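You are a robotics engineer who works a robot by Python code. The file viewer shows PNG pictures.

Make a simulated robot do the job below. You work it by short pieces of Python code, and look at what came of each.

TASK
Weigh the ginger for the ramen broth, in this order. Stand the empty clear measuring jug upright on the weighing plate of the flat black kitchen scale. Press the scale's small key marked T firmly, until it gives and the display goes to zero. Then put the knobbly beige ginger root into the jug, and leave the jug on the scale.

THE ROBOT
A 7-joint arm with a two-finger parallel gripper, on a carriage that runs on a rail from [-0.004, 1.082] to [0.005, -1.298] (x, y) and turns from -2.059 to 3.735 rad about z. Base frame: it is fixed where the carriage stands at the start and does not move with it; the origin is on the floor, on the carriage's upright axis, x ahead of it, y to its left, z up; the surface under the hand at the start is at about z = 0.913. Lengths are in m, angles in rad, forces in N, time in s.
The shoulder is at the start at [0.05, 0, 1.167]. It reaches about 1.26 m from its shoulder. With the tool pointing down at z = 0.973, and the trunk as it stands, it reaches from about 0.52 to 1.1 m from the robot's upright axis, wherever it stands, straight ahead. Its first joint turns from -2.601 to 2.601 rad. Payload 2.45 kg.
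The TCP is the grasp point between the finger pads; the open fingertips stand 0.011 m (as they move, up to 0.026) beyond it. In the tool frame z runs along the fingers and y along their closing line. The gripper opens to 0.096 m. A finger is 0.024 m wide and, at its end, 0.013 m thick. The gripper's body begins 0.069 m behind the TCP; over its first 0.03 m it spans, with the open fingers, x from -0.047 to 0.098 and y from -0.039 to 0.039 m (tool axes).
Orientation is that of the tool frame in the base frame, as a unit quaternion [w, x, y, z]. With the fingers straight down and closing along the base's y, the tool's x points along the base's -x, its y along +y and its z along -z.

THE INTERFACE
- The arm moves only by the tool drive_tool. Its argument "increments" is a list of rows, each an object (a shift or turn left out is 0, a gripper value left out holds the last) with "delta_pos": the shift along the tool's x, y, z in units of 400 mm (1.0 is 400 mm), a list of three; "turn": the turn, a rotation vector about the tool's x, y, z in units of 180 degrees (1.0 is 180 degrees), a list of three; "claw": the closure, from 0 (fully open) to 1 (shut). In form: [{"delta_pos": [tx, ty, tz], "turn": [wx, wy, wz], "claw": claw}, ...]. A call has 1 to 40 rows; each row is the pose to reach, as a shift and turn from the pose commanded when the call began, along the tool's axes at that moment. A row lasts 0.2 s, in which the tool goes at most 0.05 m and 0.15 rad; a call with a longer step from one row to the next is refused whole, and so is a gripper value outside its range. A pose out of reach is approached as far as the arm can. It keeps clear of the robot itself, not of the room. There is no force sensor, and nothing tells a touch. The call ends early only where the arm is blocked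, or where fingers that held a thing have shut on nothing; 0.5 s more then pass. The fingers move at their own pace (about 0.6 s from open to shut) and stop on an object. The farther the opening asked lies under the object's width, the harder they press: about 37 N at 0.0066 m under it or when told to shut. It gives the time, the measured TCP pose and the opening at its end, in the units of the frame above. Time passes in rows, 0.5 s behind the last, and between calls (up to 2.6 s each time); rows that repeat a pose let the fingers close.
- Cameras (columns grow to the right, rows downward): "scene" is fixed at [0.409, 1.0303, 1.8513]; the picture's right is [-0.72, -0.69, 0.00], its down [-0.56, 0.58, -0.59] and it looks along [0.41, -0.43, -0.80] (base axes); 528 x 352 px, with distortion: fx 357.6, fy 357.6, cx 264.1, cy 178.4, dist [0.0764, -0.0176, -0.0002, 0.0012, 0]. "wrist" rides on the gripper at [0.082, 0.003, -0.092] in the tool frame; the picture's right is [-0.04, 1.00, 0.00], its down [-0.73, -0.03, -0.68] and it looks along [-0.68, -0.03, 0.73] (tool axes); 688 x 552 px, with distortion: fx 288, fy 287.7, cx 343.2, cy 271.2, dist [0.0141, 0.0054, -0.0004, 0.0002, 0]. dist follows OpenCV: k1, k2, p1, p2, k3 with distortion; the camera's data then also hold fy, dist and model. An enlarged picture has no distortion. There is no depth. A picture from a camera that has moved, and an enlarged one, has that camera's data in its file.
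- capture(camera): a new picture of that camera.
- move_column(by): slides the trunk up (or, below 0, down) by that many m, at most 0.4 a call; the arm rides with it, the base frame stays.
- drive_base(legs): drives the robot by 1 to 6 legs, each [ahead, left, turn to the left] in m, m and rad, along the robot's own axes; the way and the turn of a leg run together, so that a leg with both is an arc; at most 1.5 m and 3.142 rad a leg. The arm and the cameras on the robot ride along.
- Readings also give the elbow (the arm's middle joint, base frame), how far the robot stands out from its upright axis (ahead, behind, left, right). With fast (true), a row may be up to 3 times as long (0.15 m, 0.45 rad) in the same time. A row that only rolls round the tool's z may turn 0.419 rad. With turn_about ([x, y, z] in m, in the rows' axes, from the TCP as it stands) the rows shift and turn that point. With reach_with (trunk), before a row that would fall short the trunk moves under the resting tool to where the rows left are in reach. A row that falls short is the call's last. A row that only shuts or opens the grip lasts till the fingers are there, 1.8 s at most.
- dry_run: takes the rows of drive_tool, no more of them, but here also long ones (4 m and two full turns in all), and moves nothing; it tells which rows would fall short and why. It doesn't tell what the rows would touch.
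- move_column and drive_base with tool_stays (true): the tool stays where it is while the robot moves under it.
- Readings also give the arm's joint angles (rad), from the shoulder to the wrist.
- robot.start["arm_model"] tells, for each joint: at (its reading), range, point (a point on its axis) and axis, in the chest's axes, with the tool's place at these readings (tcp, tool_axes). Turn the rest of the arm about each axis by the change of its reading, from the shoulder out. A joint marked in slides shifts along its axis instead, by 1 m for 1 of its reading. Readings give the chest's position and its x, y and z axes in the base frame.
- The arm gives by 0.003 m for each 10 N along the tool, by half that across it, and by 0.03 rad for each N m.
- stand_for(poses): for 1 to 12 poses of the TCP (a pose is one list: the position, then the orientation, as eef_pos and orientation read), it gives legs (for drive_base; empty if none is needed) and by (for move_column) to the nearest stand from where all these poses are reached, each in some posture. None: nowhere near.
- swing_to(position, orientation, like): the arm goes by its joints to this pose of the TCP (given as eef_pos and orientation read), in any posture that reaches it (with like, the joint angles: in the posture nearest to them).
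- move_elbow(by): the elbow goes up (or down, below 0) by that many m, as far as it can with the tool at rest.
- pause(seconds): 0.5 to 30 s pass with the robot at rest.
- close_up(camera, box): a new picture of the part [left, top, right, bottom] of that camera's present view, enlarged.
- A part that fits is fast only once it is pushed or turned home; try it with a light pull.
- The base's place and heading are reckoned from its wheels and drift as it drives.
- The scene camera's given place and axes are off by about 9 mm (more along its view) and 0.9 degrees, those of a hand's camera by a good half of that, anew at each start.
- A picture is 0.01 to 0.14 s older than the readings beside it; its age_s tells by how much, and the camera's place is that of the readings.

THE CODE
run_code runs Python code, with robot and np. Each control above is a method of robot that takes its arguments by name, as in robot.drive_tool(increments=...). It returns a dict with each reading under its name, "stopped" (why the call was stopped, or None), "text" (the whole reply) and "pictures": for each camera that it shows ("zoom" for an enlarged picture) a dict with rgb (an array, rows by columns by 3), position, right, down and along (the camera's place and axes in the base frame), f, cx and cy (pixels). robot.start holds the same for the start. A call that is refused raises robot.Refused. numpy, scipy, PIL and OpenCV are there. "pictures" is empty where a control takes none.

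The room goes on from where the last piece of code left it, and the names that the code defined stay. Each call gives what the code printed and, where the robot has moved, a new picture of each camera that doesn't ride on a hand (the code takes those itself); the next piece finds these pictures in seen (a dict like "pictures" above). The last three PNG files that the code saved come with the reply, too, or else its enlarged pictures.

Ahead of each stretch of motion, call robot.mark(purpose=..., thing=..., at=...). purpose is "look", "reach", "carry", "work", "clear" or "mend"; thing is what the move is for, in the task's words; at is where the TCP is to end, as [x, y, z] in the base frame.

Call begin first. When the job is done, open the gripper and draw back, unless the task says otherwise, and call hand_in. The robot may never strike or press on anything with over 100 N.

Request:
begin()

```text
The code runs in /workdir/runs/start0.
t: 0.0
eef_pos: [0.8826, 0.2324, 1.2702]
orientation: [0.0, 0.0, 1.0, 0.0]
gripper_width: 0.0957
joint angles: [-0.271, 1.927, 0.234, 0.23, 0.0, -1.927, 0.271]
elbow: [0.7972, 0.2064, 1.4545]
trunk travel left (down, up): [-0.672, 0.038]
robot x, y, heading: [0.001, -0.0008, -0.003]
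stands out: [0.931, 0.267, 1.292, 1.509]
chest position: [0.0002, 0.0007, 1.1658]
chest axes: [[1.0, 0.0, 0.0], [0.0, 1.0, 0.0], [0.0, 0.0, 1.0]]
at 0 s; pictures: scene
```

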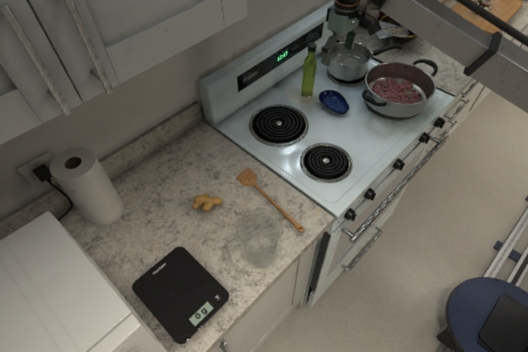

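```python
import cv2, json
from PIL import Image
for k,v in robot.start.items():
    if k!='pictures': print(k, v)
print({k:(v if k!='rgb' else v.shape) for k,v in robot.start['pictures']['scene'].items()})
w=robot.capture(camera='wrist')
print(w['text'])
W0=w['pictures']['wrist']
print({k:(v if k!='rgb' else v.shape) for k,v in W0.items()})
Image.fromarray(W0['rgb']).save('w0.png')
z1=robot.close_up(camera='scene',box=[120,235,250,350])['pictures']['zoom']
z2=robot.close_up(camera='scene',box=[180,165,320,285])['pictures']['zoom']
print({k:(v if k!='rgb' else v.shape) for k,v in z1.items()})
Image.fromarray(z1['rgb']).save('z1.png');Image.fromarray(z2['rgb']).save('z2.png')
```

```text
stopped None
text t: 0.0
eef_pos: [0.8826, 0.2324, 1.2702]
orientation: [0.0, 0.0, 1.0, 0.0]
gripper_width: 0.0957
joint angles: [-0.271, 1.927, 0.234, 0.23, 0.0, -1.927, 0.271]
elbow: [0.7972, 0.2064, 1.4545]
trunk travel left (down, up): [-0.672, 0.038]
robot x, y, heading: [0.001, -0.0008, -0.003]
stands out: [0.931, 0.267, 1.292, 1.509]
chest position: [0.0002, 0.0007, 1.1658]
chest axes: [[1.0, 0.0, 0.0], [0.0, 1.0, 0.0], [0.0, 0.0, 1.0]]
t 0.0
eef_pos [0.8826, 0.2324, 1.2702]
orientation [0.0, 0.0, 1.0, 0.0]
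gripper_width 0.0957
joint angles [-0.271, 1.927, 0.234, 0.23, 0.0, -1.927, 0.271]
elbow [0.7972, 0.2064, 1.4545]
trunk travel left (down, up) [-0.672, 0.038]
robot x, y, heading [0.001, -0.0008, -0.003]
stands out [0.931, 0.267, 1.292, 1.509]
chest position [0.0002, 0.0007, 1.1658]
chest axes [[1.0, 0.0, 0.0], [0.0, 1.0, 0.0], [0.0, 0.0, 1.0]]
arm_model {'at': [-0.27122, 1.92615, 0.23335, 0.22986, 0.0, -1.92615, 0.27122], 'range': [[-2.56563, 2.56563], [0.66323, 2.40855], [0.0, 0.29671], [0.0, 0.29671], [-2.86234, 2.86234], [-2.00713, 2.00713], [-3.00197, 3.00197]], 'point': [[0.05, 0.0, -0.13], [0.05, 0.0, 0.0], [0.5679, 0.144, 0.1994], [0.7935, 0.2068, 0.2863], [0.7935, 0.2068, 0.2863], [0.8839, 0.2319, 0.3211], [0.8839, 0.2319, 0.2561]], 'axis': [[0.0, 0.0, -1.0], [0.268, -0.9634, 0.0], [0.9033, 0.2512, 0.3479], [0.9033, 0.2512, 0.3479], [0.9033, 0.2512, 0.3479], [0.268, -0.9634, 0.0001], [0.0, -0.0001, -1.0]], 'slides': [False, False, True, True, False, False, False], 'tcp': [0.8839, 0.2319, 0.1045], 'tool_axes': [[-1.0, -0.0001, 0.0], [-0.0001, 1.0, -0.0001], [0.0, -0.0001, -1.0]]}
{'position': array([0.409 , 1.0303, 1.8513]), 'right': array([-0.7237, -0.6901,  0.    ]), 'down': array([-0.5553,  0.5824, -0.5937]), 'along': array([ 0.4097, -0.4297, -0.8047]), 'f': 357.6, 'cx': 264.1, 'cy': 178.4, 'fy': 357.6, 'dist': array([ 0.0764, -0.0176, -0.0002,  0.0012,  0.    ]), 'model': 'radial', 'age_s': 0.079, 'rgb': (352, 528, 3)}
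taken
{'position': array([0.8012, 0.2352, 1.3622]), 'right': array([0.0399, 0.9992, 0.001 ]), 'down': array([ 0.7326, -0.03  ,  0.68  ]), 'along': array([ 0.6795, -0.0264, -0.7332]), 'f': 288.0, 'cx': 343.2, 'cy': 271.2, 'fy': 287.7, 'dist': array([ 0.0141,  0.0054, -0.0004,  0.0002,  0.    ]), 'model': 'radial', 'age_s': 0.046, 'rgb': (552, 688, 3)}
{'position': array([0.409 , 1.0303, 1.8513]), 'right': array([-0.7237, -0.6901,  0.    ]), 'down': array([-0.5553,  0.5824, -0.5937]), 'along': array([ 0.4097, -0.4297, -0.8047]), 'f': 1120.7, 'cx': 509.0, 'cy': -175.4, 'age_s': 0.079, 'rgb': (354, 528, 3)}
at 0 s; pictures: w0.png, z1.png, z2.png
```

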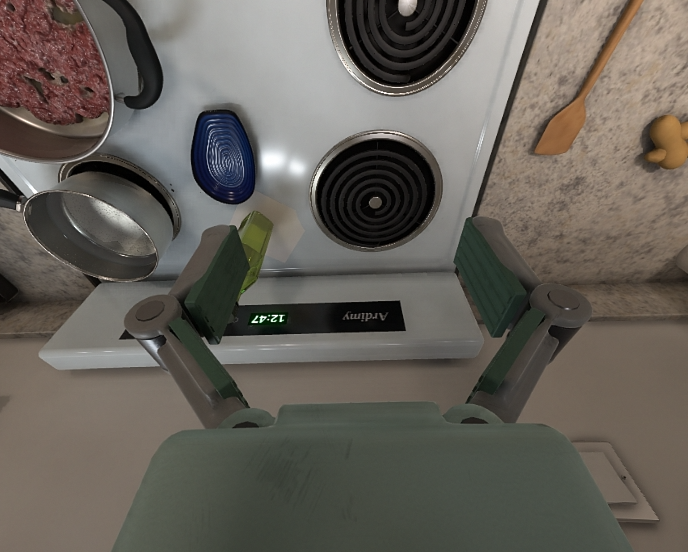

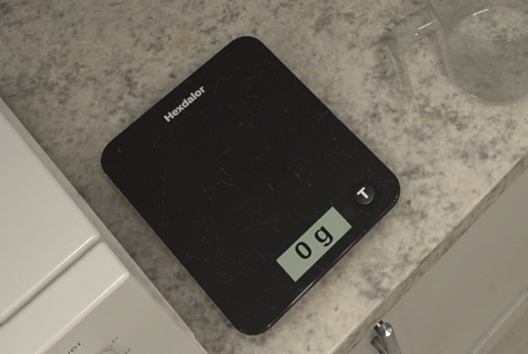

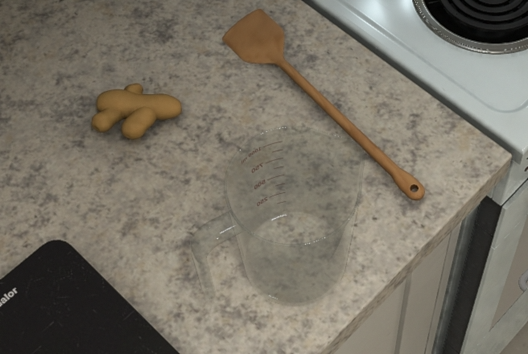

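```python
from scipy.spatial.transform import Rotation as Rot
def ray(p,u,v):
    if 'dist' in p:
        K=np.array([[p['f'],0,p['cx']],[0,p.get('fy',p['f']),p['cy']],[0,0,1]])
        x,y=cv2.undistortPoints(np.array([[[u,v]]],float),K,np.array(p['dist']))[0,0]
    else:
        x=(u-p['cx'])/p['f']; y=(v-p['cy'])/p['f']
    d=p['right']*x+p['down']*y+p['along']
    return np.array(p['position']),d/np.linalg.norm(d)
def atz(p,u,v,z):
    o,d=ray(p,u,v); return o+d*(z-o[2])/d[2]
def proj(p,P):
    P=np.atleast_2d(np.array(P,float))-p['position']
    C=np.stack([P@p['right'],P@p['down'],P@p['along']],1)
    K=np.array([[p['f'],0,p['cx']],[0,p.get('fy',p['f']),p['cy']],[0,0,1]])
    return cv2.projectPoints(C,np.zeros(3),np.zeros(3),K,np.array(p.get('dist',np.zeros(5))))[0][:,0]
def tri(obs):
    A=np.zeros((3,3));b=np.zeros(3);rs=[]
    for p,u,v in obs:
        o,d=ray(p,u,v);M=np.eye(3)-np.outer(d,d);A+=M;b+=M@o;rs.append((o,M))
    X=np.linalg.solve(A,b)
    return X,[np.linalg.norm(M@(X-o)) for o,M in rs]
def save(p,name,s=2,enh=False):
    im=p['rgb'] if isinstance(p,dict) else p
    if enh:
        lo,hi=np.percentile(im,[1,99.5]); im=np.clip((im-lo)/(hi-lo)*255,0,255).astype(np.uint8)
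    Image.fromarray(im).resize((int(im.shape[1]*s),int(im.shape[0]*s)),Image.LANCZOS).save(name)
np.set_printoptions(precision=4,suppress=True)
def zoom(cam,box): return robot.close_up(camera=cam,box=box)['pictures']['zoom']
S0=robot.start['pictures']['scene']
zj=zoom('scene',[205,198,310,274]); save(zj,'zj.png',2,True)
zg=zoom('scene',[175,180,245,226]); save(zg,'zg.png',2)
save(S0,'s0.png',2.5)
print(zj['rgb'].shape,zg['rgb'].shape)
for n,(u,v) in dict(c1=(247,27),c2=(93,157),c3=(250,343),c4=(409,190),T=(364,194)).items():
    print(n,atz(z1,u,v,0.933))
print('ginger',atz(z2,135,108,0.93))
print('jug base',atz(z2,295,255,0.915))
```

```text
(354, 528, 3) (354, 528, 3)
c1 [0.8909 0.866  0.933 ]
c2 [0.8899 1.0296 0.933 ]
c3 [0.6813 1.0296 0.933 ]
c4 [0.6787 0.8663 0.933 ]
T [0.703 0.894 0.933]
ginger [0.9448 0.7227 0.93  ]
jug base [0.7169 0.7219 0.915 ]
at 0 s; pictures: zj.png, zg.png, s0.png
```

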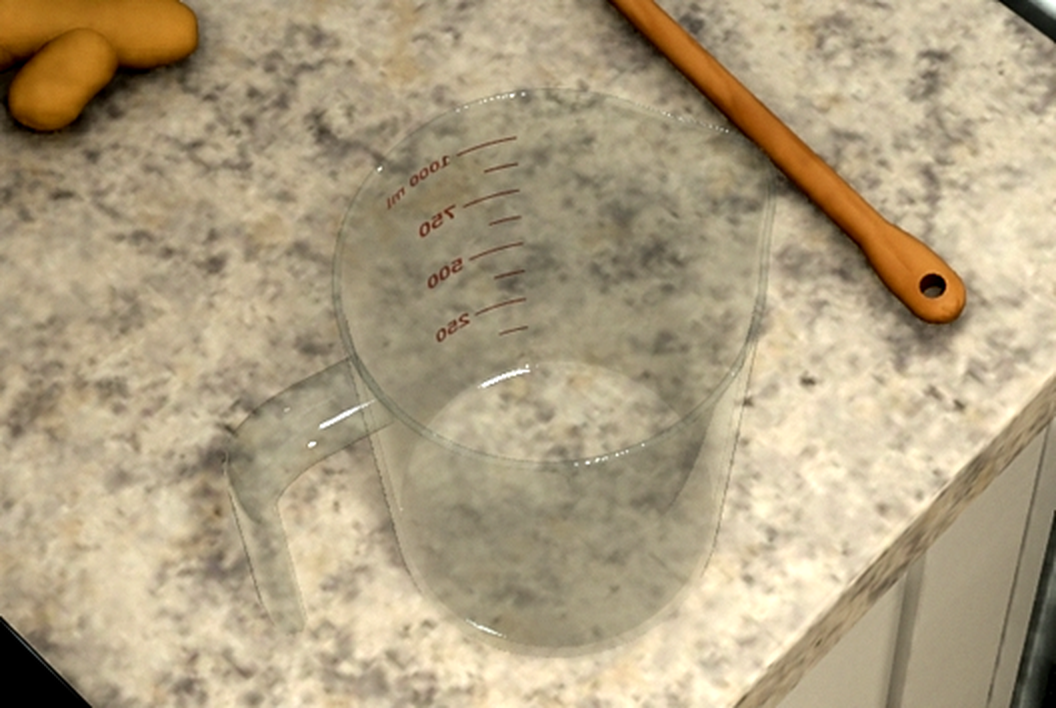

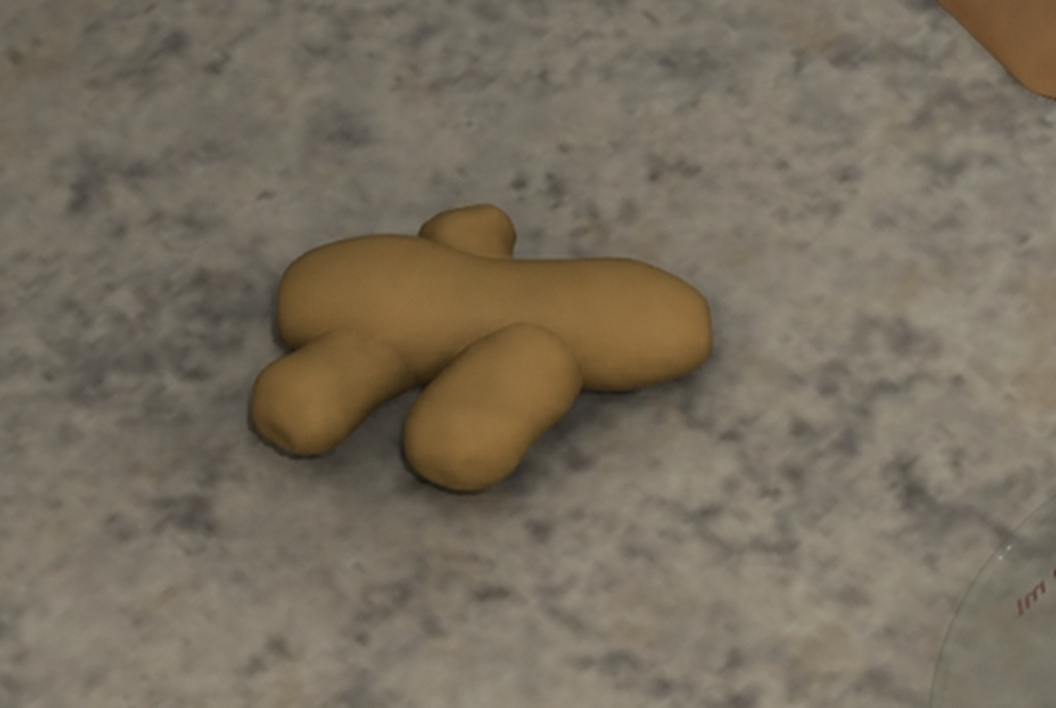

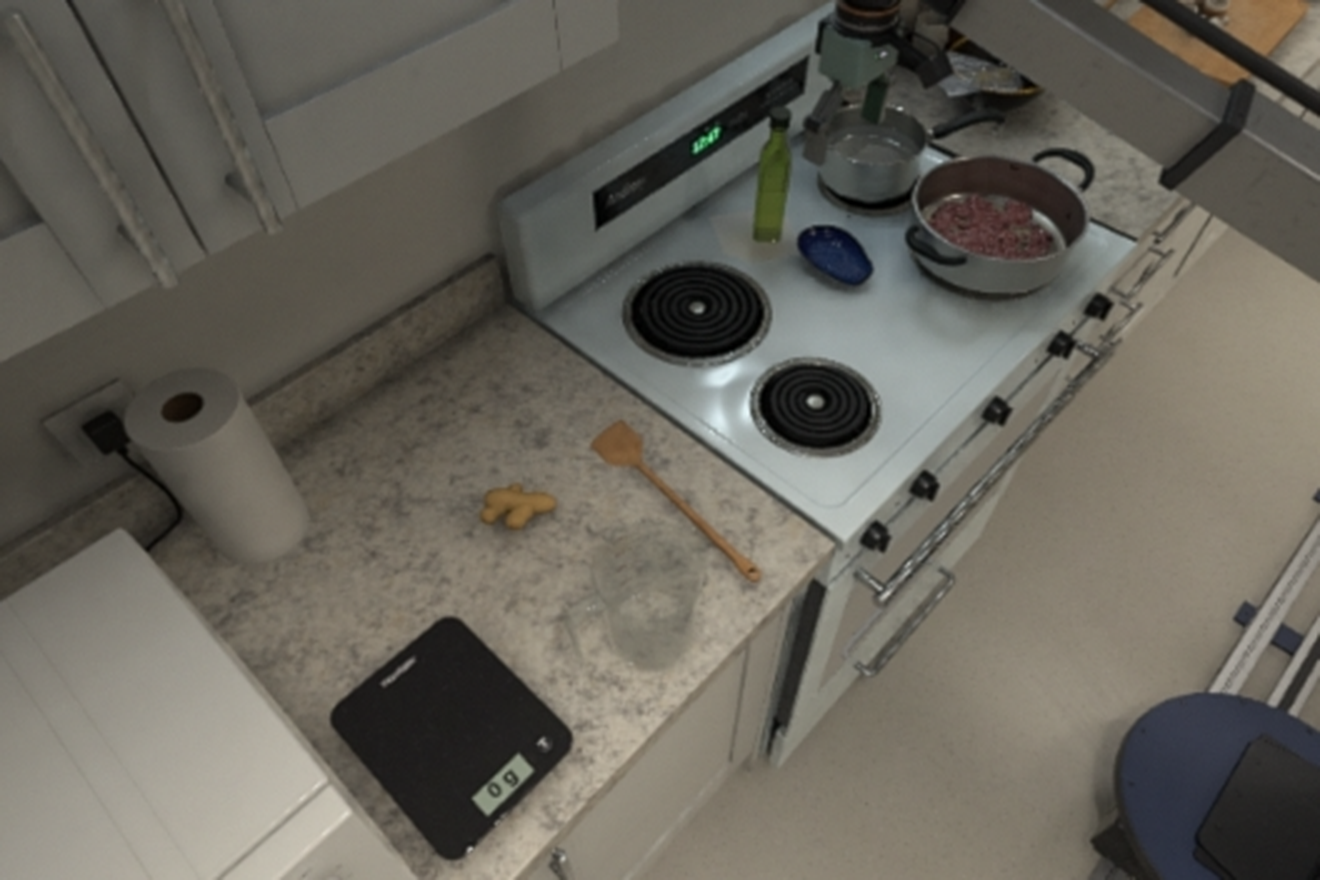

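```python
from scipy.optimize import least_squares
def atx(p,u,v,x):
    o,d=ray(p,u,v); return o+d*(x-o[0])/d[0]
for x in (0.85,0.9,0.95,1.0):
    print('cab',atx(S0,620/2.5,42/2.5,x),atx(S0,0,362/2.5,x),'handle',atx(S0,275/2.5,232/2.5,x-0.035))
print('backsplash foot',atz(S0,505/2.5,300/2.5,0.913),atz(S0,290/2.5,450/2.5,0.913))
print('counter edge',atz(S0,835/2.5,543/2.5,0.913),atz(S0,520/2.5,862/2.5,0.913))
for z in (1.1,1.15,1.2,1.25):
    print('micro',atz(S0,122/2.5,530/2.5,z),atz(S0,350/2.5,812/2.5,z))
print('micro foot',atz(S0,412/2.5,875/2.5,0.92))
print('towel',atz(S0,262/2.5,520/2.5,0.913))
def circ(P):
    P=np.array(P)[:,:2];A=np.c_[2*P,np.ones(len(P))];s=np.linalg.lstsq(A,(P**2).sum(1),rcond=None)[0]
    r=np.sqrt(s[2]+s[0]**2+s[1]**2);return s[:2],r,np.std(np.linalg.norm(P-s[:2],axis=1))
rim=[(333,290),(348,355),(400,422),(480,457),(570,469),(650,449),(720,398),(756,335),(380,168),(440,115),(520,90),(343,230)]
for z in (1.03,1.05,1.06,1.07,1.08,1.1):
    print(z,circ([atz(zj,u/2,v/2,z) for u,v in rim]),'spout',atz(zj,765/2,145/2,z),'handle',atz(zj,370/2,390/2,z-.015),atz(zj,250/2,470/2,z-.02))
base=[(470,628),(550,657),(640,638),(703,572),(415,570),(398,510),(716,520)]
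print(circ([atz(zj,u/2,v/2,0.914) for u,v in base]))
# stereo check
print(tri([(S0,697/2.5,307/2.5),(W0,375,202)]),tri([(S0,815/2.5,401/2.5),(W0,407,7)]))
print(tri([(z2,260,10),(W0,570,151)]),tri([(z2,260,10),(W0,534,153)]),tri([(z2,224,38),(W0,567,152)]))
print(tri([(zg,708/2,325/2),(W0,660,117)]))
for n,(u,v) in dict(a=(280,295),b=(710,325),k1=(280,430),k2=(445,470),k3=(490,205)).items(): print(n,atz(zg,u/2,v/2,0.928))
zz=zoom('scene',[290,0,410,80]); save(zz,'zh.png',2)
```

```text
cab [0.85   0.6091 1.5056] [0.85   1.0353 1.5127] handle [0.815  0.8991 1.5328]
cab [0.9    0.5614 1.4664] [0.9    1.0359 1.4743] handle [0.865  0.8829 1.4936]
cab [0.95   0.5136 1.4272] [0.95   1.0364 1.4359] handle [0.915  0.8667 1.4544]
cab [1.     0.4659 1.388 ] [1.     1.037  1.3975] handle [0.965  0.8506 1.4152]
backsplash foot [1.2375 0.4936 0.913 ] [1.2269 0.8625 0.913 ]
counter edge [0.6346 0.4892 0.913 ] [0.642  0.9812 0.913 ]
micro [1.0951 1.0566 1.1   ] [0.721  1.0588 1.1   ]
micro [1.0495 1.0548 1.15  ] [0.7003 1.0569 1.15  ]
micro [1.0038 1.0531 1.2   ] [0.6795 1.055  1.2   ]
micro [0.9581 1.0513 1.25  ] [0.6587 1.0531 1.25  ]
micro foot [0.706  1.0581 0.92  ]
towel [1.1597 0.9438 0.913 ]
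1.03 (array([0.7269, 0.7128]), np.float64(0.05967364657257258), np.float64(0.0005739270345055001)) spout [0.7111 0.6412 1.03  ] handle [0.7431 0.7674 1.015 ] [0.7515 0.8052 1.01  ]
1.05 (array([0.7191, 0.7205]), np.float64(0.05822049555411441), np.float64(0.0005599509713250481)) spout [0.7037 0.6507 1.05  ] handle [0.7351 0.7737 1.035 ] [0.7434 0.8106 1.03  ]
1.06 (array([0.7152, 0.7244]), np.float64(0.05749392004489327), np.float64(0.000552962939734784)) spout [0.7    0.6554 1.06  ] handle [0.7311 0.7768 1.045 ] [0.7393 0.8132 1.04  ]
1.07 (array([0.7114, 0.7282]), np.float64(0.05676734453566985), np.float64(0.0005459749081445934)) spout [0.6964 0.6602 1.07  ] handle [0.7271 0.78   1.055 ] [0.7352 0.8159 1.05  ]
1.08 (array([0.7075, 0.7321]), np.float64(0.05604076902644904), np.float64(0.0005389868765543151)) spout [0.6927 0.6649 1.08  ] handle [0.7231 0.7831 1.065 ] [0.7311 0.8186 1.06  ]
1.1 (array([0.6998, 0.7398]), np.float64(0.05458761800799022), np.float64(0.0005250108133738958)) spout [0.6853 0.6744 1.1   ] handle [0.7151 0.7894 1.085 ] [0.723  0.8239 1.08  ]
(array([0.7147, 0.7229]), np.float64(0.04797965849929395), np.float64(0.0005396975954689113))
(array([1.0574, 0.282 , 0.8838]), [np.float64(0.012990197601809831), np.float64(0.012990197601809543)]) (array([0.8052, 0.3103, 0.8835]), [np.float64(0.006003270153445458), np.float64(0.006003270153445691)])
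(array([0.9554, 0.5463, 0.9388]), [np.float64(0.01583496957575507), np.float64(0.015834969575754556)]) (array([0.9757, 0.525 , 0.8975]), [np.float64(0.012669618879399762), np.float64(0.012669618879399831)]) (array([0.9792, 0.5788, 0.8926]), [np.float64(0.012335386448346143), np.float64(0.012335386448346272)])
(array([0.9375, 0.6786, 0.9008]), [np.float64(0.008813381865479308), np.float64(0.008813381865479177)])
a [0.981  0.7438 0.928 ]
b [0.9124 0.6884 0.928 ]
k1 [0.9561 0.7644 0.928 ]
k2 [0.9252 0.7478 0.928 ]
k3 [0.9668 0.6998 0.928 ]
at 0 s; pictures: zh.png
```

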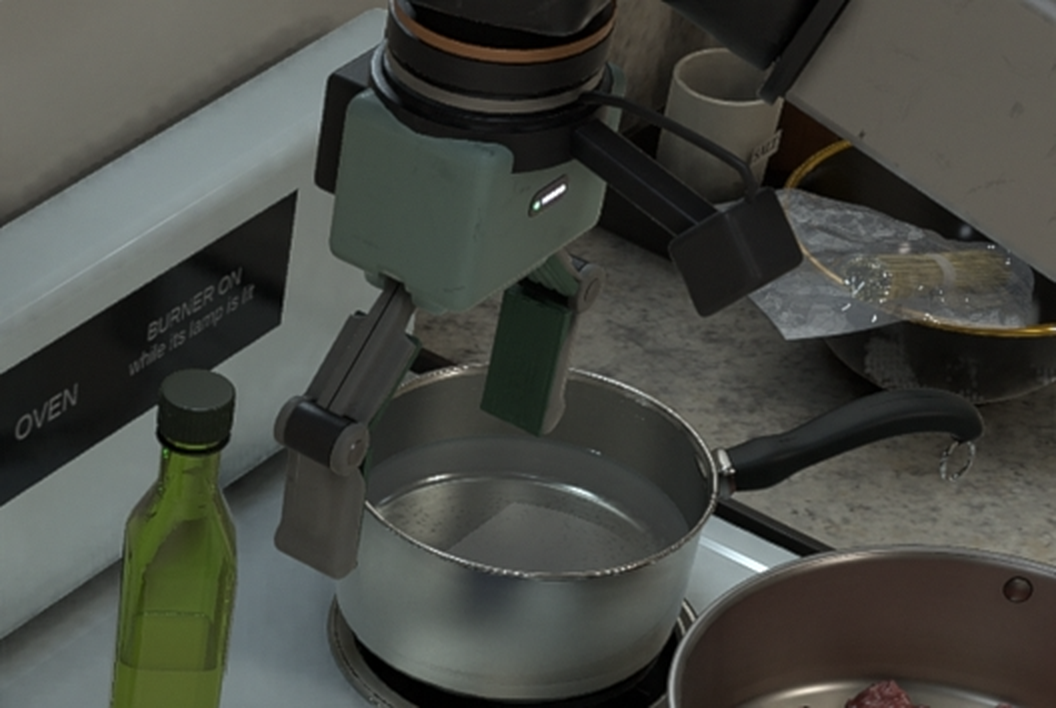

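```python
from scipy.spatial.transform import Slerp
from scipy.interpolate import PchipInterpolator
def q2R(q): return Rot.from_quat([q[1],q[2],q[3],q[0]])
def R2q(R): q=R.as_quat(); return [q[3],q[0],q[1],q[2]]
RD=q2R([0,0,1,0])
def ori(yaw,tilt=0):  # tilt>0: fingers point ahead (away from camera side)
    return Rot.from_euler('z',yaw,degrees=True)*Rot.from_euler('y',-tilt,degrees=True)*RD
st={'p':np.array(robot.start['eef_pos']),'R':q2R(robot.start['orientation']),'claw':0.0,'r':robot.start}
def upd(r):
    st['p']=np.array(r['eef_pos']);st['R']=q2R(r['orientation']);st['r']=r
def claw(w): return float(np.clip(1-w/0.096,0,1))
def plan(way,v=0.04,w=0.125,blend=0.03,ramp=2.0):
    # way: list of (pos,R,claw or None); rounded corners, eased ends
    P=[st['p']]+[np.array(a[0],float) for a in way];Rs=[st['R']]+[a[1] for a in way]
    C=[st['claw']]
    for a in way: C.append(C[-1] if len(a)<3 or a[2] is None else a[2])
    T=[0]
    for i in range(len(way)):
        vi=way[i][3] if len(way[i])>3 else v
        T.append(T[-1]+max(np.linalg.norm(P[i+1]-P[i])/vi,(Rs[i].inv()*Rs[i+1]).magnitude()/w,0.3))
    T=np.array(T);sl=Slerp(T,Rot.concatenate(Rs));P=np.array(P)
    n=int(np.ceil(T[-1]+ramp));out=[]
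    for k in range(1,n+1):
        t=k/n*(T[-1]+ramp);ts=np.clip(np.linspace(t-ramp,t,21),0,T[-1])
        out.append((np.array([np.interp(ts,T,P[:,j]).mean() for j in range(3)]),sl(ts).mean(),float(np.interp(ts,T,C).mean())))
    return out
def rows(pl):
    Ri=st['R'].inv()
    return [dict(delta_pos=(Ri.apply(p-st['p'])/0.4).tolist(),turn=((Ri*R).as_rotvec()/np.pi).tolist(),claw=float(np.clip(c,0,1))) for p,R,c in pl]
def run(pl):
    r=robot.drive_tool(increments=rows(pl));upd(r);st['claw']=pl[-1][2];print('stopped',r['stopped']);print(r['text']);return r
def dry(pl): print(len(pl),robot.dry_run(increments=rows(pl))['text'])
poses=[[0.735,0.80,1.05]+R2q(ori(75)),[0.885,0.96,1.07]+R2q(ori(10)),[0.695,0.89,0.955]+R2q(ori(15,18)),[0.92,0.69,0.94]+R2q(ori(39,28)),[0.79,0.94,1.18]+R2q(ori(20,-10)),[0.79,0.94,1.01]+R2q(ori(20,-10))]
print(robot.stand_for(poses=[[float(x) for x in p] for p in poses])['text'])
pl=plan([([0.715,0.15,1.19],ori(75))]);dry(pl)
```

```text
legs: [[-0.0029, 0.7538, 0.0]]
by: 0.0
13 every row is in reach
at 0 s; pictures: scene
```

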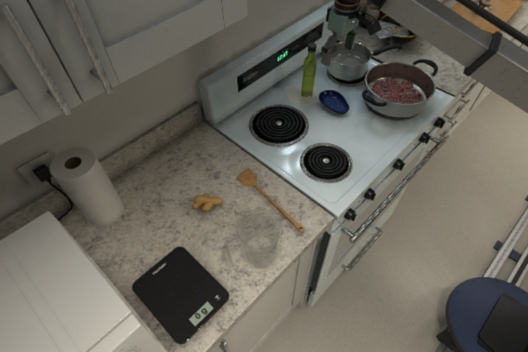

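```python
robot.mark(purpose='reach',thing='clear measuring jug',at=[0.715,0.72,1.19])
run(plan([([0.715,0.12,1.19],ori(75))]))
r=robot.drive_base(legs=[[-0.002,0.60,0.0]]);upd(r);print(r['stopped'],r['text'])
W1=robot.capture(camera='wrist')['pictures']['wrist'];save(W1,'w1.png',2)
S1=robot.capture(camera='scene')['pictures']['scene'];save(S1,'s1.png',2.5)
```

```text
stopped None
t: 3.1
eef_pos: [0.7166, 0.1201, 1.1908]
orientation: [0.0, -0.607, 0.795, 0.001]
gripper_width: 0.0957
joint angles: [-0.178, 1.913, 0.131, 0.127, 0.0, -1.913, -1.129]
elbow: [0.625, 0.1056, 1.3743]
joints allow a turn about the tool's z of: [4.014, -1.745]
trunk travel left (down, up): [-0.672, 0.038]
robot x, y, heading: [0.001, -0.0008, -0.003]
stands out: [0.786, 0.267, 1.292, 1.509]
chest position: [0.0003, 0.0008, 1.1658]
chest axes: [[1.0, 0.0, -0.0001], [0.0, 1.0, -0.0001], [0.0001, 0.0001, 1.0]]
None t: 6.7
eef_pos: [0.7149, 0.7162, 1.1911]
orientation: [0.0, -0.61, 0.792, 0.001]
gripper_width: 0.0957
joint angles: [-0.178, 1.913, 0.131, 0.129, 0.0, -1.915, -1.127]
elbow: [0.6222, 0.7009, 1.3739]
trunk travel left (down, up): [-0.672, 0.038]
robot x, y, heading: [-0.0027, 0.5939, 0.012]
stands out: [0.786, 0.267, 0.702, 2.099]
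chest position: [-0.0015, 0.5904, 1.167]
chest axes: [[1.0, 0.0091, -0.0002], [-0.0091, 1.0, -0.0001], [0.0002, 0.0001, 1.0]]
at 7 s; pictures: scene, w1.png, s1.png
```

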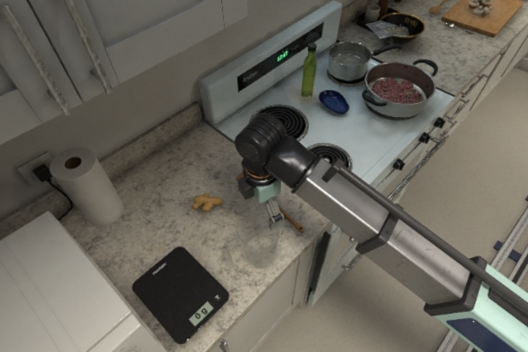

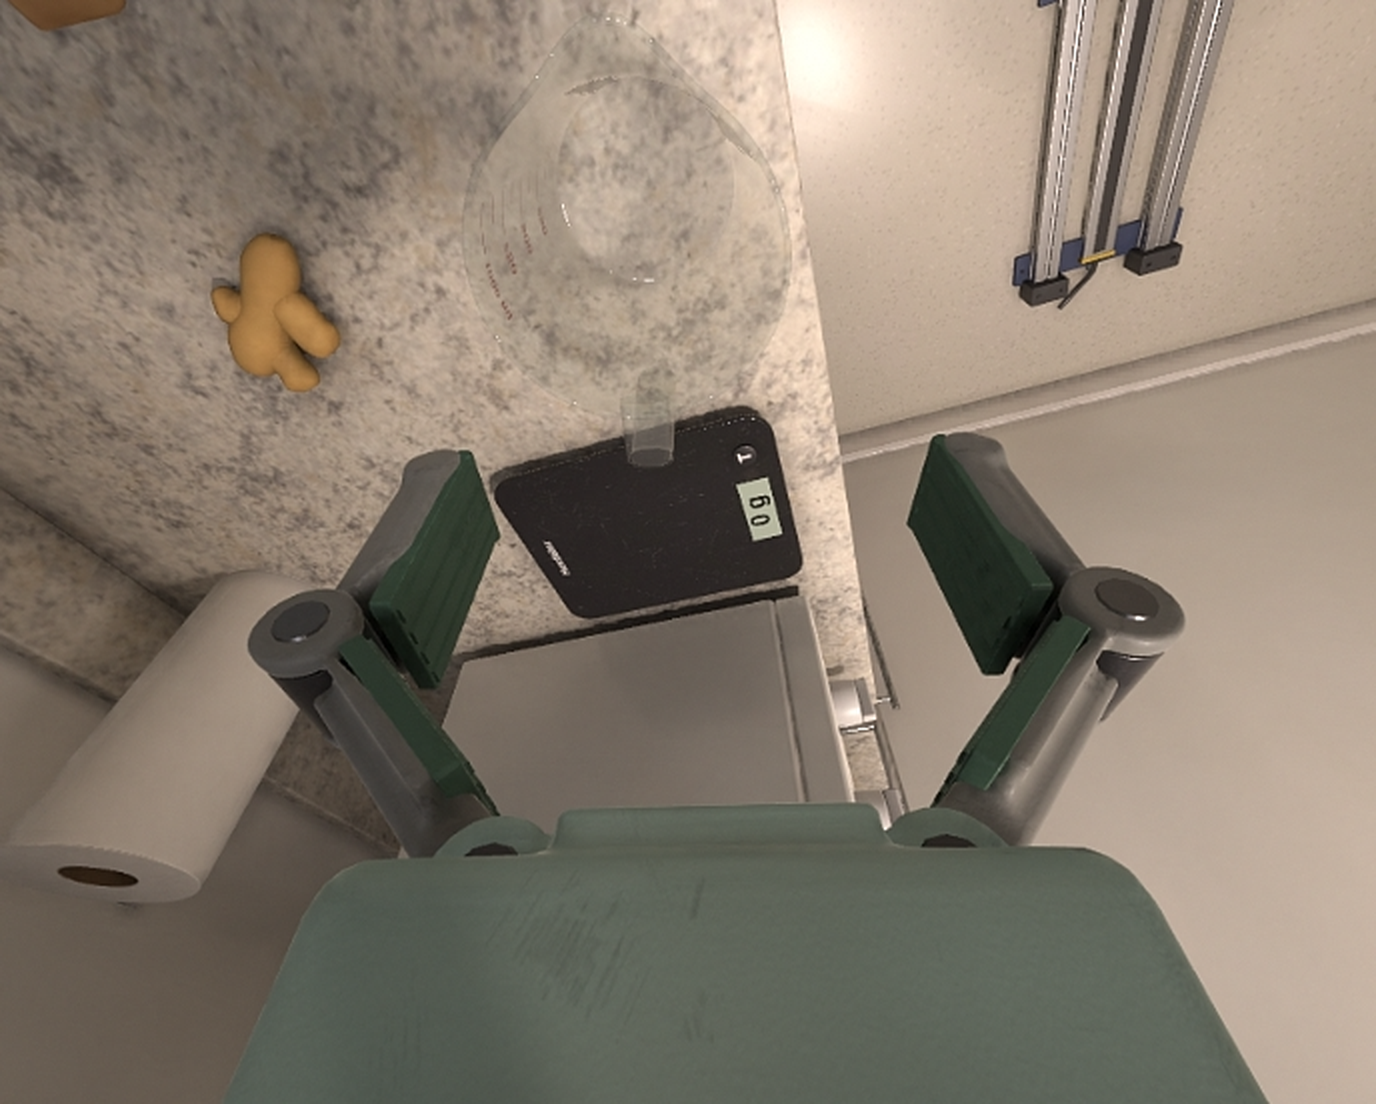

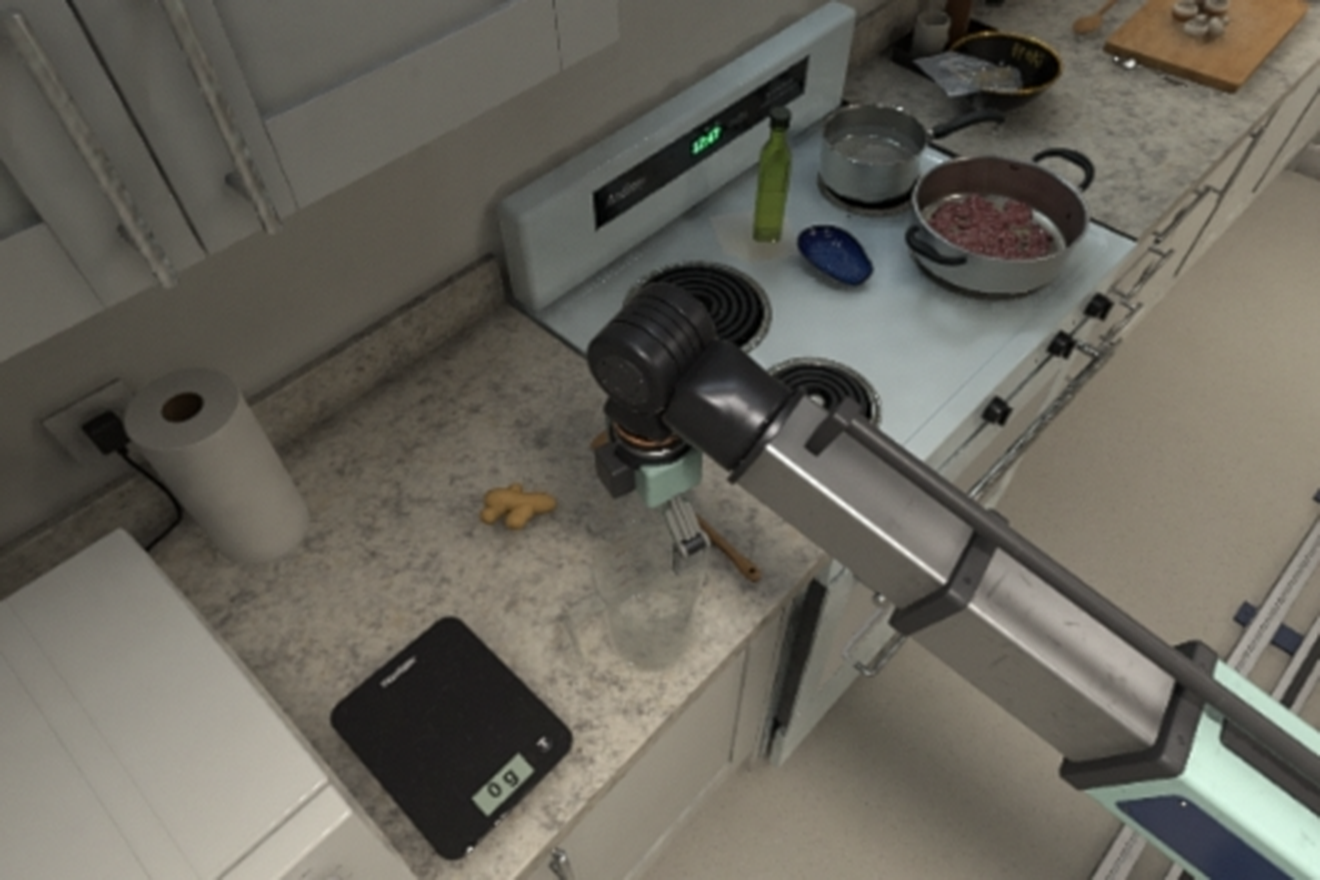

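```python
a1=zoom('wrist',[215,0,415,245]);save(a1,'a1.png',2,True)
a2=zoom('wrist',[240,180,410,316]);save(a2,'a2.png',2)
a3=zoom('wrist',[85,105,195,205]);save(a3,'a3.png',2)
print(a1['rgb'].shape,a2['rgb'].shape,a3['rgb'].shape)
print({k:v for k,v in W1.items() if k!='rgb'})
print({k:v for k,v in a1.items() if k!='rgb'})
```

```text
(548, 688, 3) (548, 688, 3) (548, 688, 3)
{'position': array([0.6911, 0.6387, 1.2833]), 'right': array([-0.9561,  0.293 ,  0.0021]), 'down': array([0.2163, 0.7011, 0.6795]), 'along': array([ 0.1975,  0.6502, -0.7336]), 'f': 288.0, 'cx': 343.2, 'cy': 271.2, 'fy': 287.7, 'dist': array([ 0.0141,  0.0054, -0.0004,  0.0002,  0.    ]), 'model': 'radial', 'age_s': 0.044}
{'position': array([0.6911, 0.6387, 1.2833]), 'right': array([-0.9561,  0.293 ,  0.0021]), 'down': array([0.2163, 0.7011, 0.6795]), 'along': array([ 0.1975,  0.6502, -0.7336]), 'f': 655.5, 'cx': 407.8, 'cy': 607.2, 'age_s': 0.044}
at 7 s; pictures: a1.png, a2.png, a3.png
```

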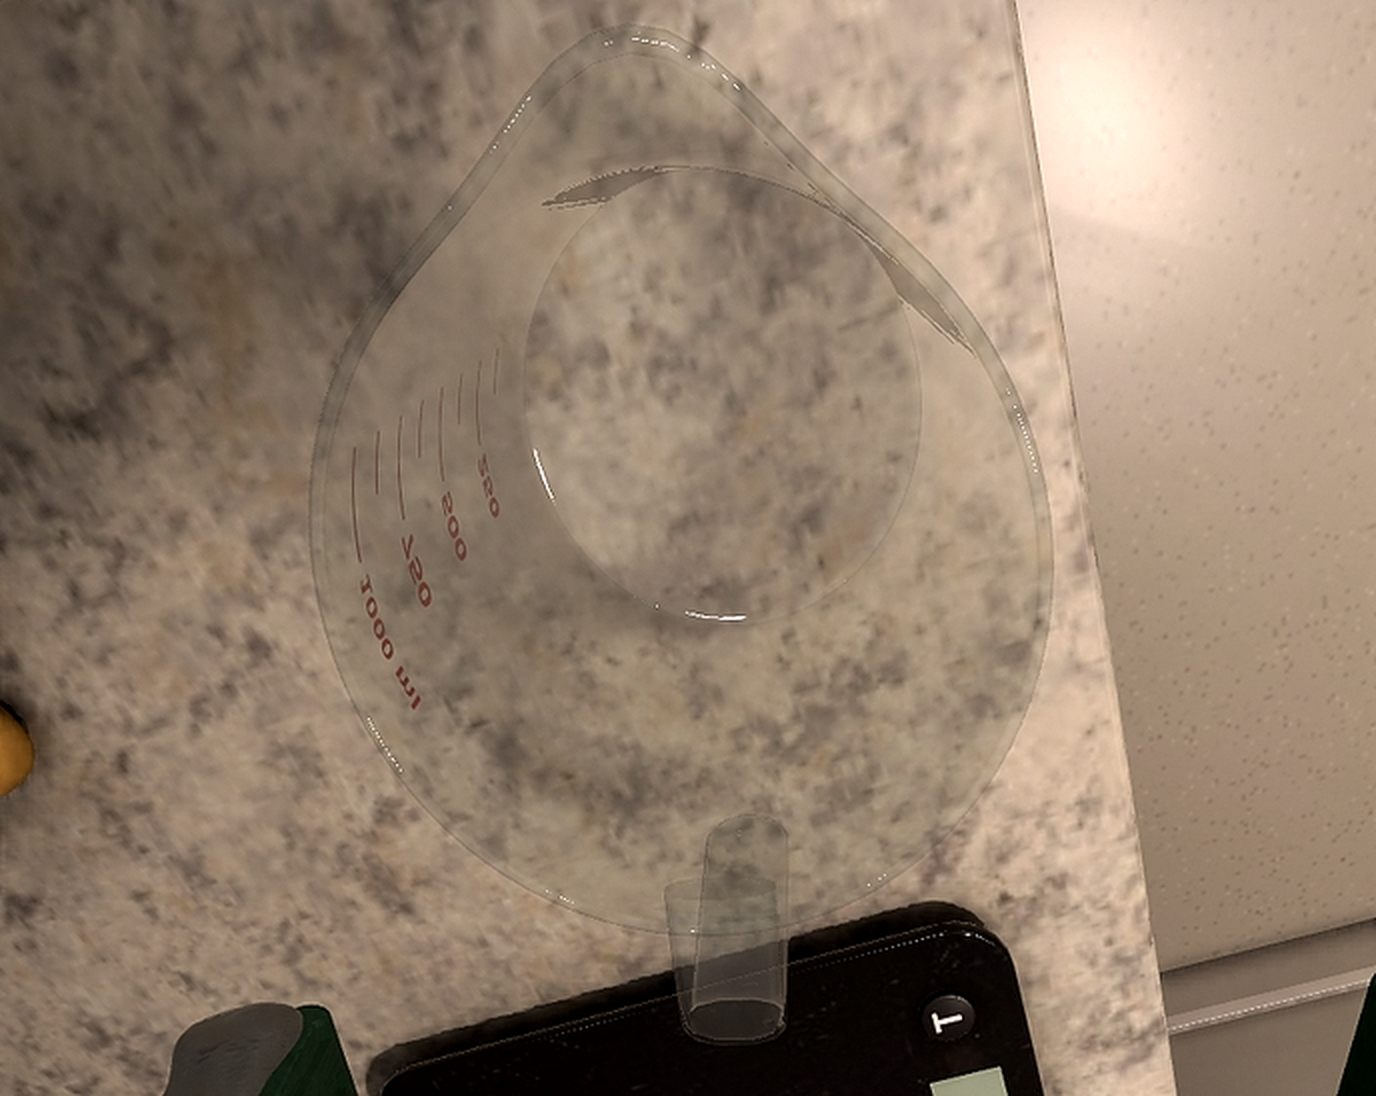

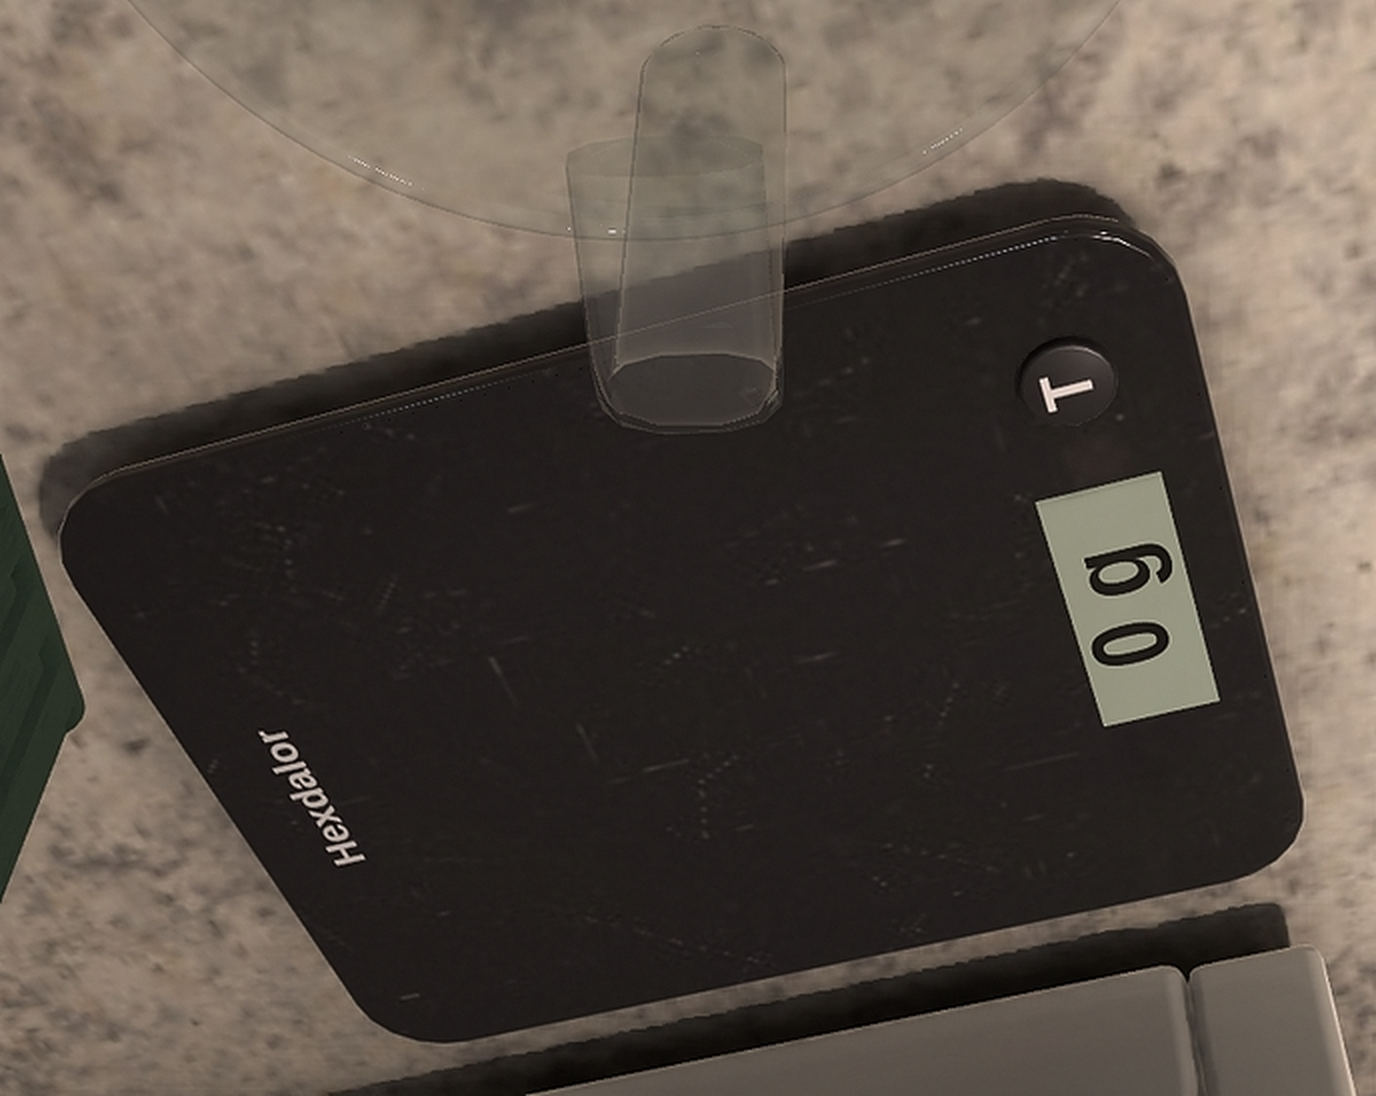

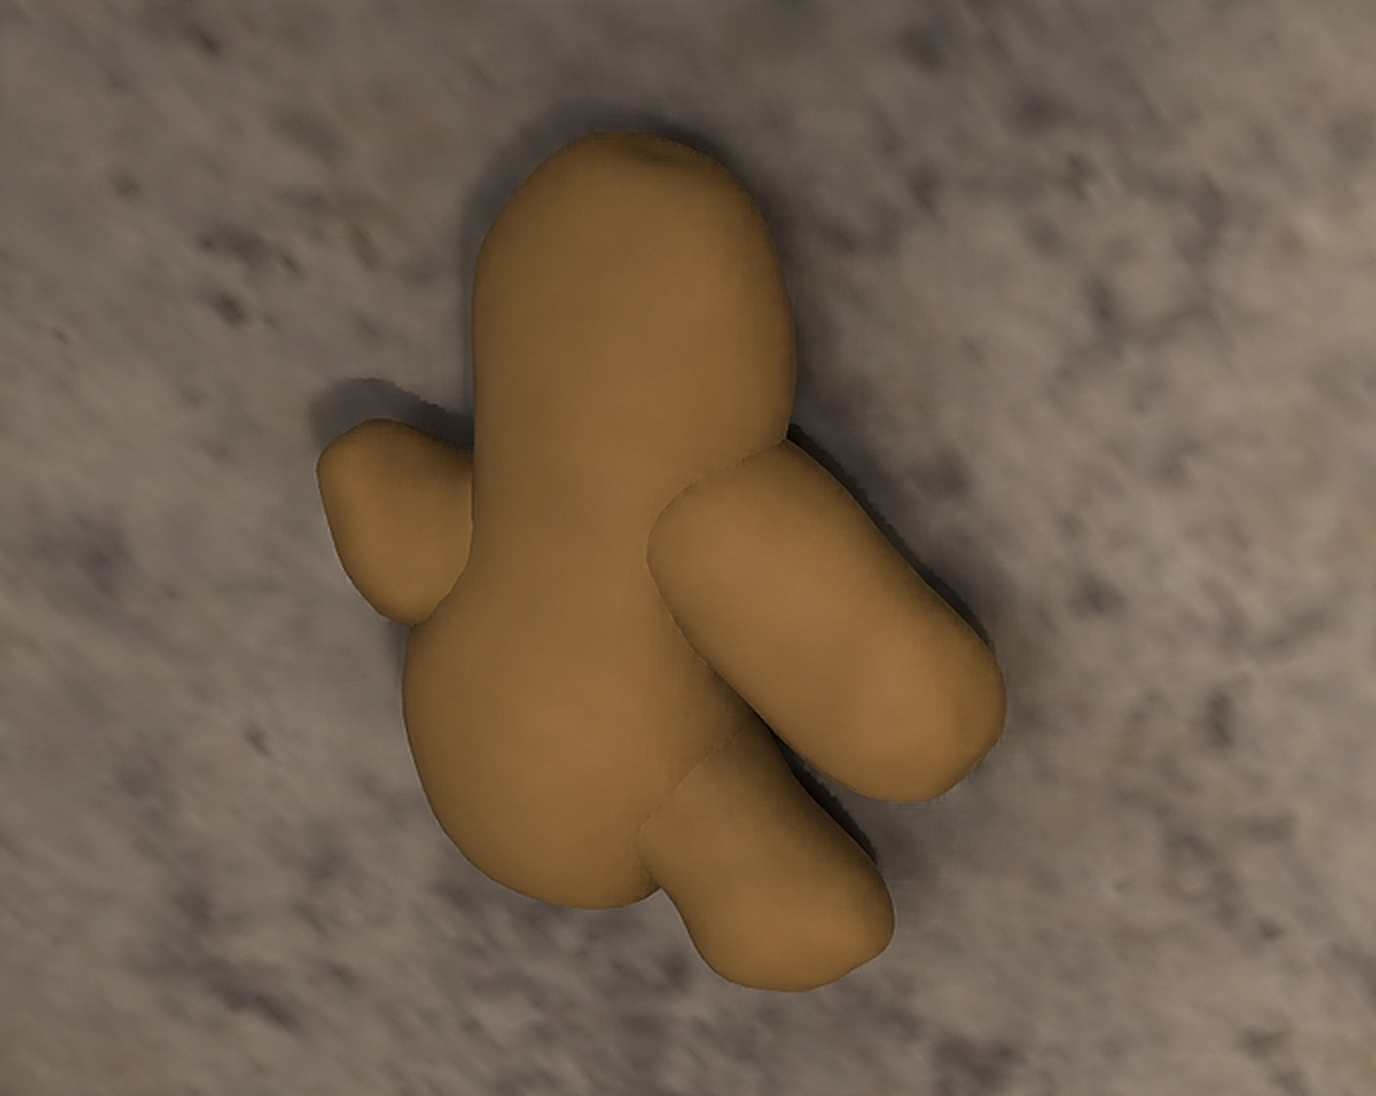

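```python
b1=zoom('scene',[160,280,250,340]);save(b1,'b1.png',2.5)
b2=zoom('scene',[220,172,310,232]);save(b2,'b2.png',2.5)
b3=zoom('wrist',[165,200,545,360]);save(b3,'b3.png',2)
SZ=[zoom('scene',b) for b in ([130,150,250,230],[210,150,330,230],[120,210,240,290],[210,205,330,285])]
WZ=[zoom('wrist',b) for b in ([0,0,230,180],[20,120,250,300])]
def rect(p,x0,x1,y0,y1,z,res=0.0007):
    xs=np.arange(x0,x1,res);ys=np.arange(y0,y1,res);X,Y=np.meshgrid(xs,ys)
    P=np.c_[X.ravel(),Y.ravel(),np.full(X.size,z)]-p['position']
    d=P@p['along'];x=P@p['right']/d;y=P@p['down']/d
    if 'dist' in p:
        k1,k2,p1,p2,_=p['dist'];r2=x*x+y*y;g=1+k1*r2+k2*r2*r2
        x,y=x*g+2*p1*x*y+p2*(r2+2*x*x),y*g+p1*(r2+2*y*y)+2*p2*x*y
    u=(x*p['f']+p['cx']).reshape(X.shape).astype(np.float32);v=(y*p.get('fy',p['f'])+p['cy']).reshape(X.shape).astype(np.float32)
    u[d.reshape(X.shape)<=0]=-10
    g=cv2.cvtColor(p['rgb'],cv2.COLOR_RGB2GRAY).astype(np.float32)
    m=(u>3)&(v>3)&(u<g.shape[1]-4)&(v<g.shape[0]-4)
    return cv2.remap(g,u,v,cv2.INTER_LINEAR),m,cv2.remap(p['rgb'],u,v,cv2.INTER_LINEAR)
def match(pa,pb,z=0.913,box=(0.63,1.23,0.47,1.05),res=0.0007,h=28,s=50,step=45,th=0.7):
    A,ma,_=rect(pa,*box,z,res);B,mb,_=rect(pb,*box,z,res)
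    f=lambda I:cv2.GaussianBlur(np.log(I+10),(0,0),1.2)-cv2.GaussianBlur(np.log(I+10),(0,0),8)
    A=f(A);B=np.pad(f(B),s);mb=np.pad(mb,s);out=[]
    for i in range(h,A.shape[0]-h,step):
        for j in range(h,A.shape[1]-h,step):
            if not ma[i-h:i+h+1,j-h:j+h+1].all(): continue
            t=A[i-h:i+h+1,j-h:j+h+1]
            if t.std()>0.11: continue
            c=cv2.matchTemplate(B[i-h:i+h+1+2*s,j-h:j+h+1+2*s],t,cv2.TM_CCOEFF_NORMED)
            a,b=np.unravel_index(c.argmax(),c.shape)
            if c[a,b]<th or a in(0,2*s) or b in(0,2*s) or not mb[i+a-h:i+a+h+1,j+b-h:j+b+h+1].all(): continue
            da=(c[a-1,b]-c[a+1,b])/(2*(c[a-1,b]+c[a+1,b]-2*c[a,b]));db=(c[a,b-1]-c[a,b+1])/(2*(c[a,b-1]+c[a,b+1]-2*c[a,b]))
            Pa=np.array([box[0]+j*res,box[2]+i*res,z]);Pb=Pa+np.array([b+db-s,a+da-s,0])*res
            out.append((proj(pa,Pa)[0],proj(pb,Pb)[0],Pa,Pb-Pa,c[a,b]))
    return out
M=[]
for sp in SZ:
    for nm,wp in [('w0',W0),('w1',WZ[0]),('w1',WZ[1]),('w1',a1)]:
        m=match(sp,wp)
        if m: print(nm,len(m),np.mean([x[2] for x in m],0),np.median([x[3] for x in m],0),np.std([x[3] for x in m],0))
        M.append((('s',sp),(nm,wp),m))
```

```text
w0 38 [1.0525 0.6852 0.913 ] [ 0.0316 -0.0234  0.    ] [0.0021 0.0017 0.    ]
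w1 13 [0.9355 0.6738 0.913 ] [ 0.0272 -0.0238  0.    ] [0.0026 0.0018 0.    ]
w1 18 [1.0171 0.7888 0.913 ] [ 0.0325 -0.019   0.    ] [0.0024 0.002  0.    ]
w1 1 [0.8701 0.7101 0.913 ] [ 0.0241 -0.0212  0.    ] [0. 0. 0.]
w0 9 [0.9751 0.6086 0.913 ] [ 0.0284 -0.0246  0.    ] [0.0019 0.0012 0.    ]
w1 10 [0.9016 0.6628 0.913 ] [ 0.0263 -0.023   0.    ] [0.0021 0.0018 0.    ]
w1 2 [0.8543 0.6944 0.913 ] [ 0.0237 -0.0218  0.    ] [0.0004 0.0006 0.    ]
w1 5 [0.8953 0.7794 0.913 ] [ 0.0254 -0.0192  0.    ] [0.0011 0.0009 0.    ]
w1 17 [0.8405 0.799  0.913 ] [ 0.023  -0.0181  0.    ] [0.0022 0.0012 0.    ]
w1 2 [0.8543 0.6944 0.913 ] [ 0.024 -0.022  0.   ] [0.0006 0.0005 0.    ]
w1 16 [0.7618 0.7593 0.913 ] [ 0.019  -0.0188  0.    ] [0.0023 0.0015 0.    ]
at 7 s; pictures: b1.png, b2.png, b3.png
```

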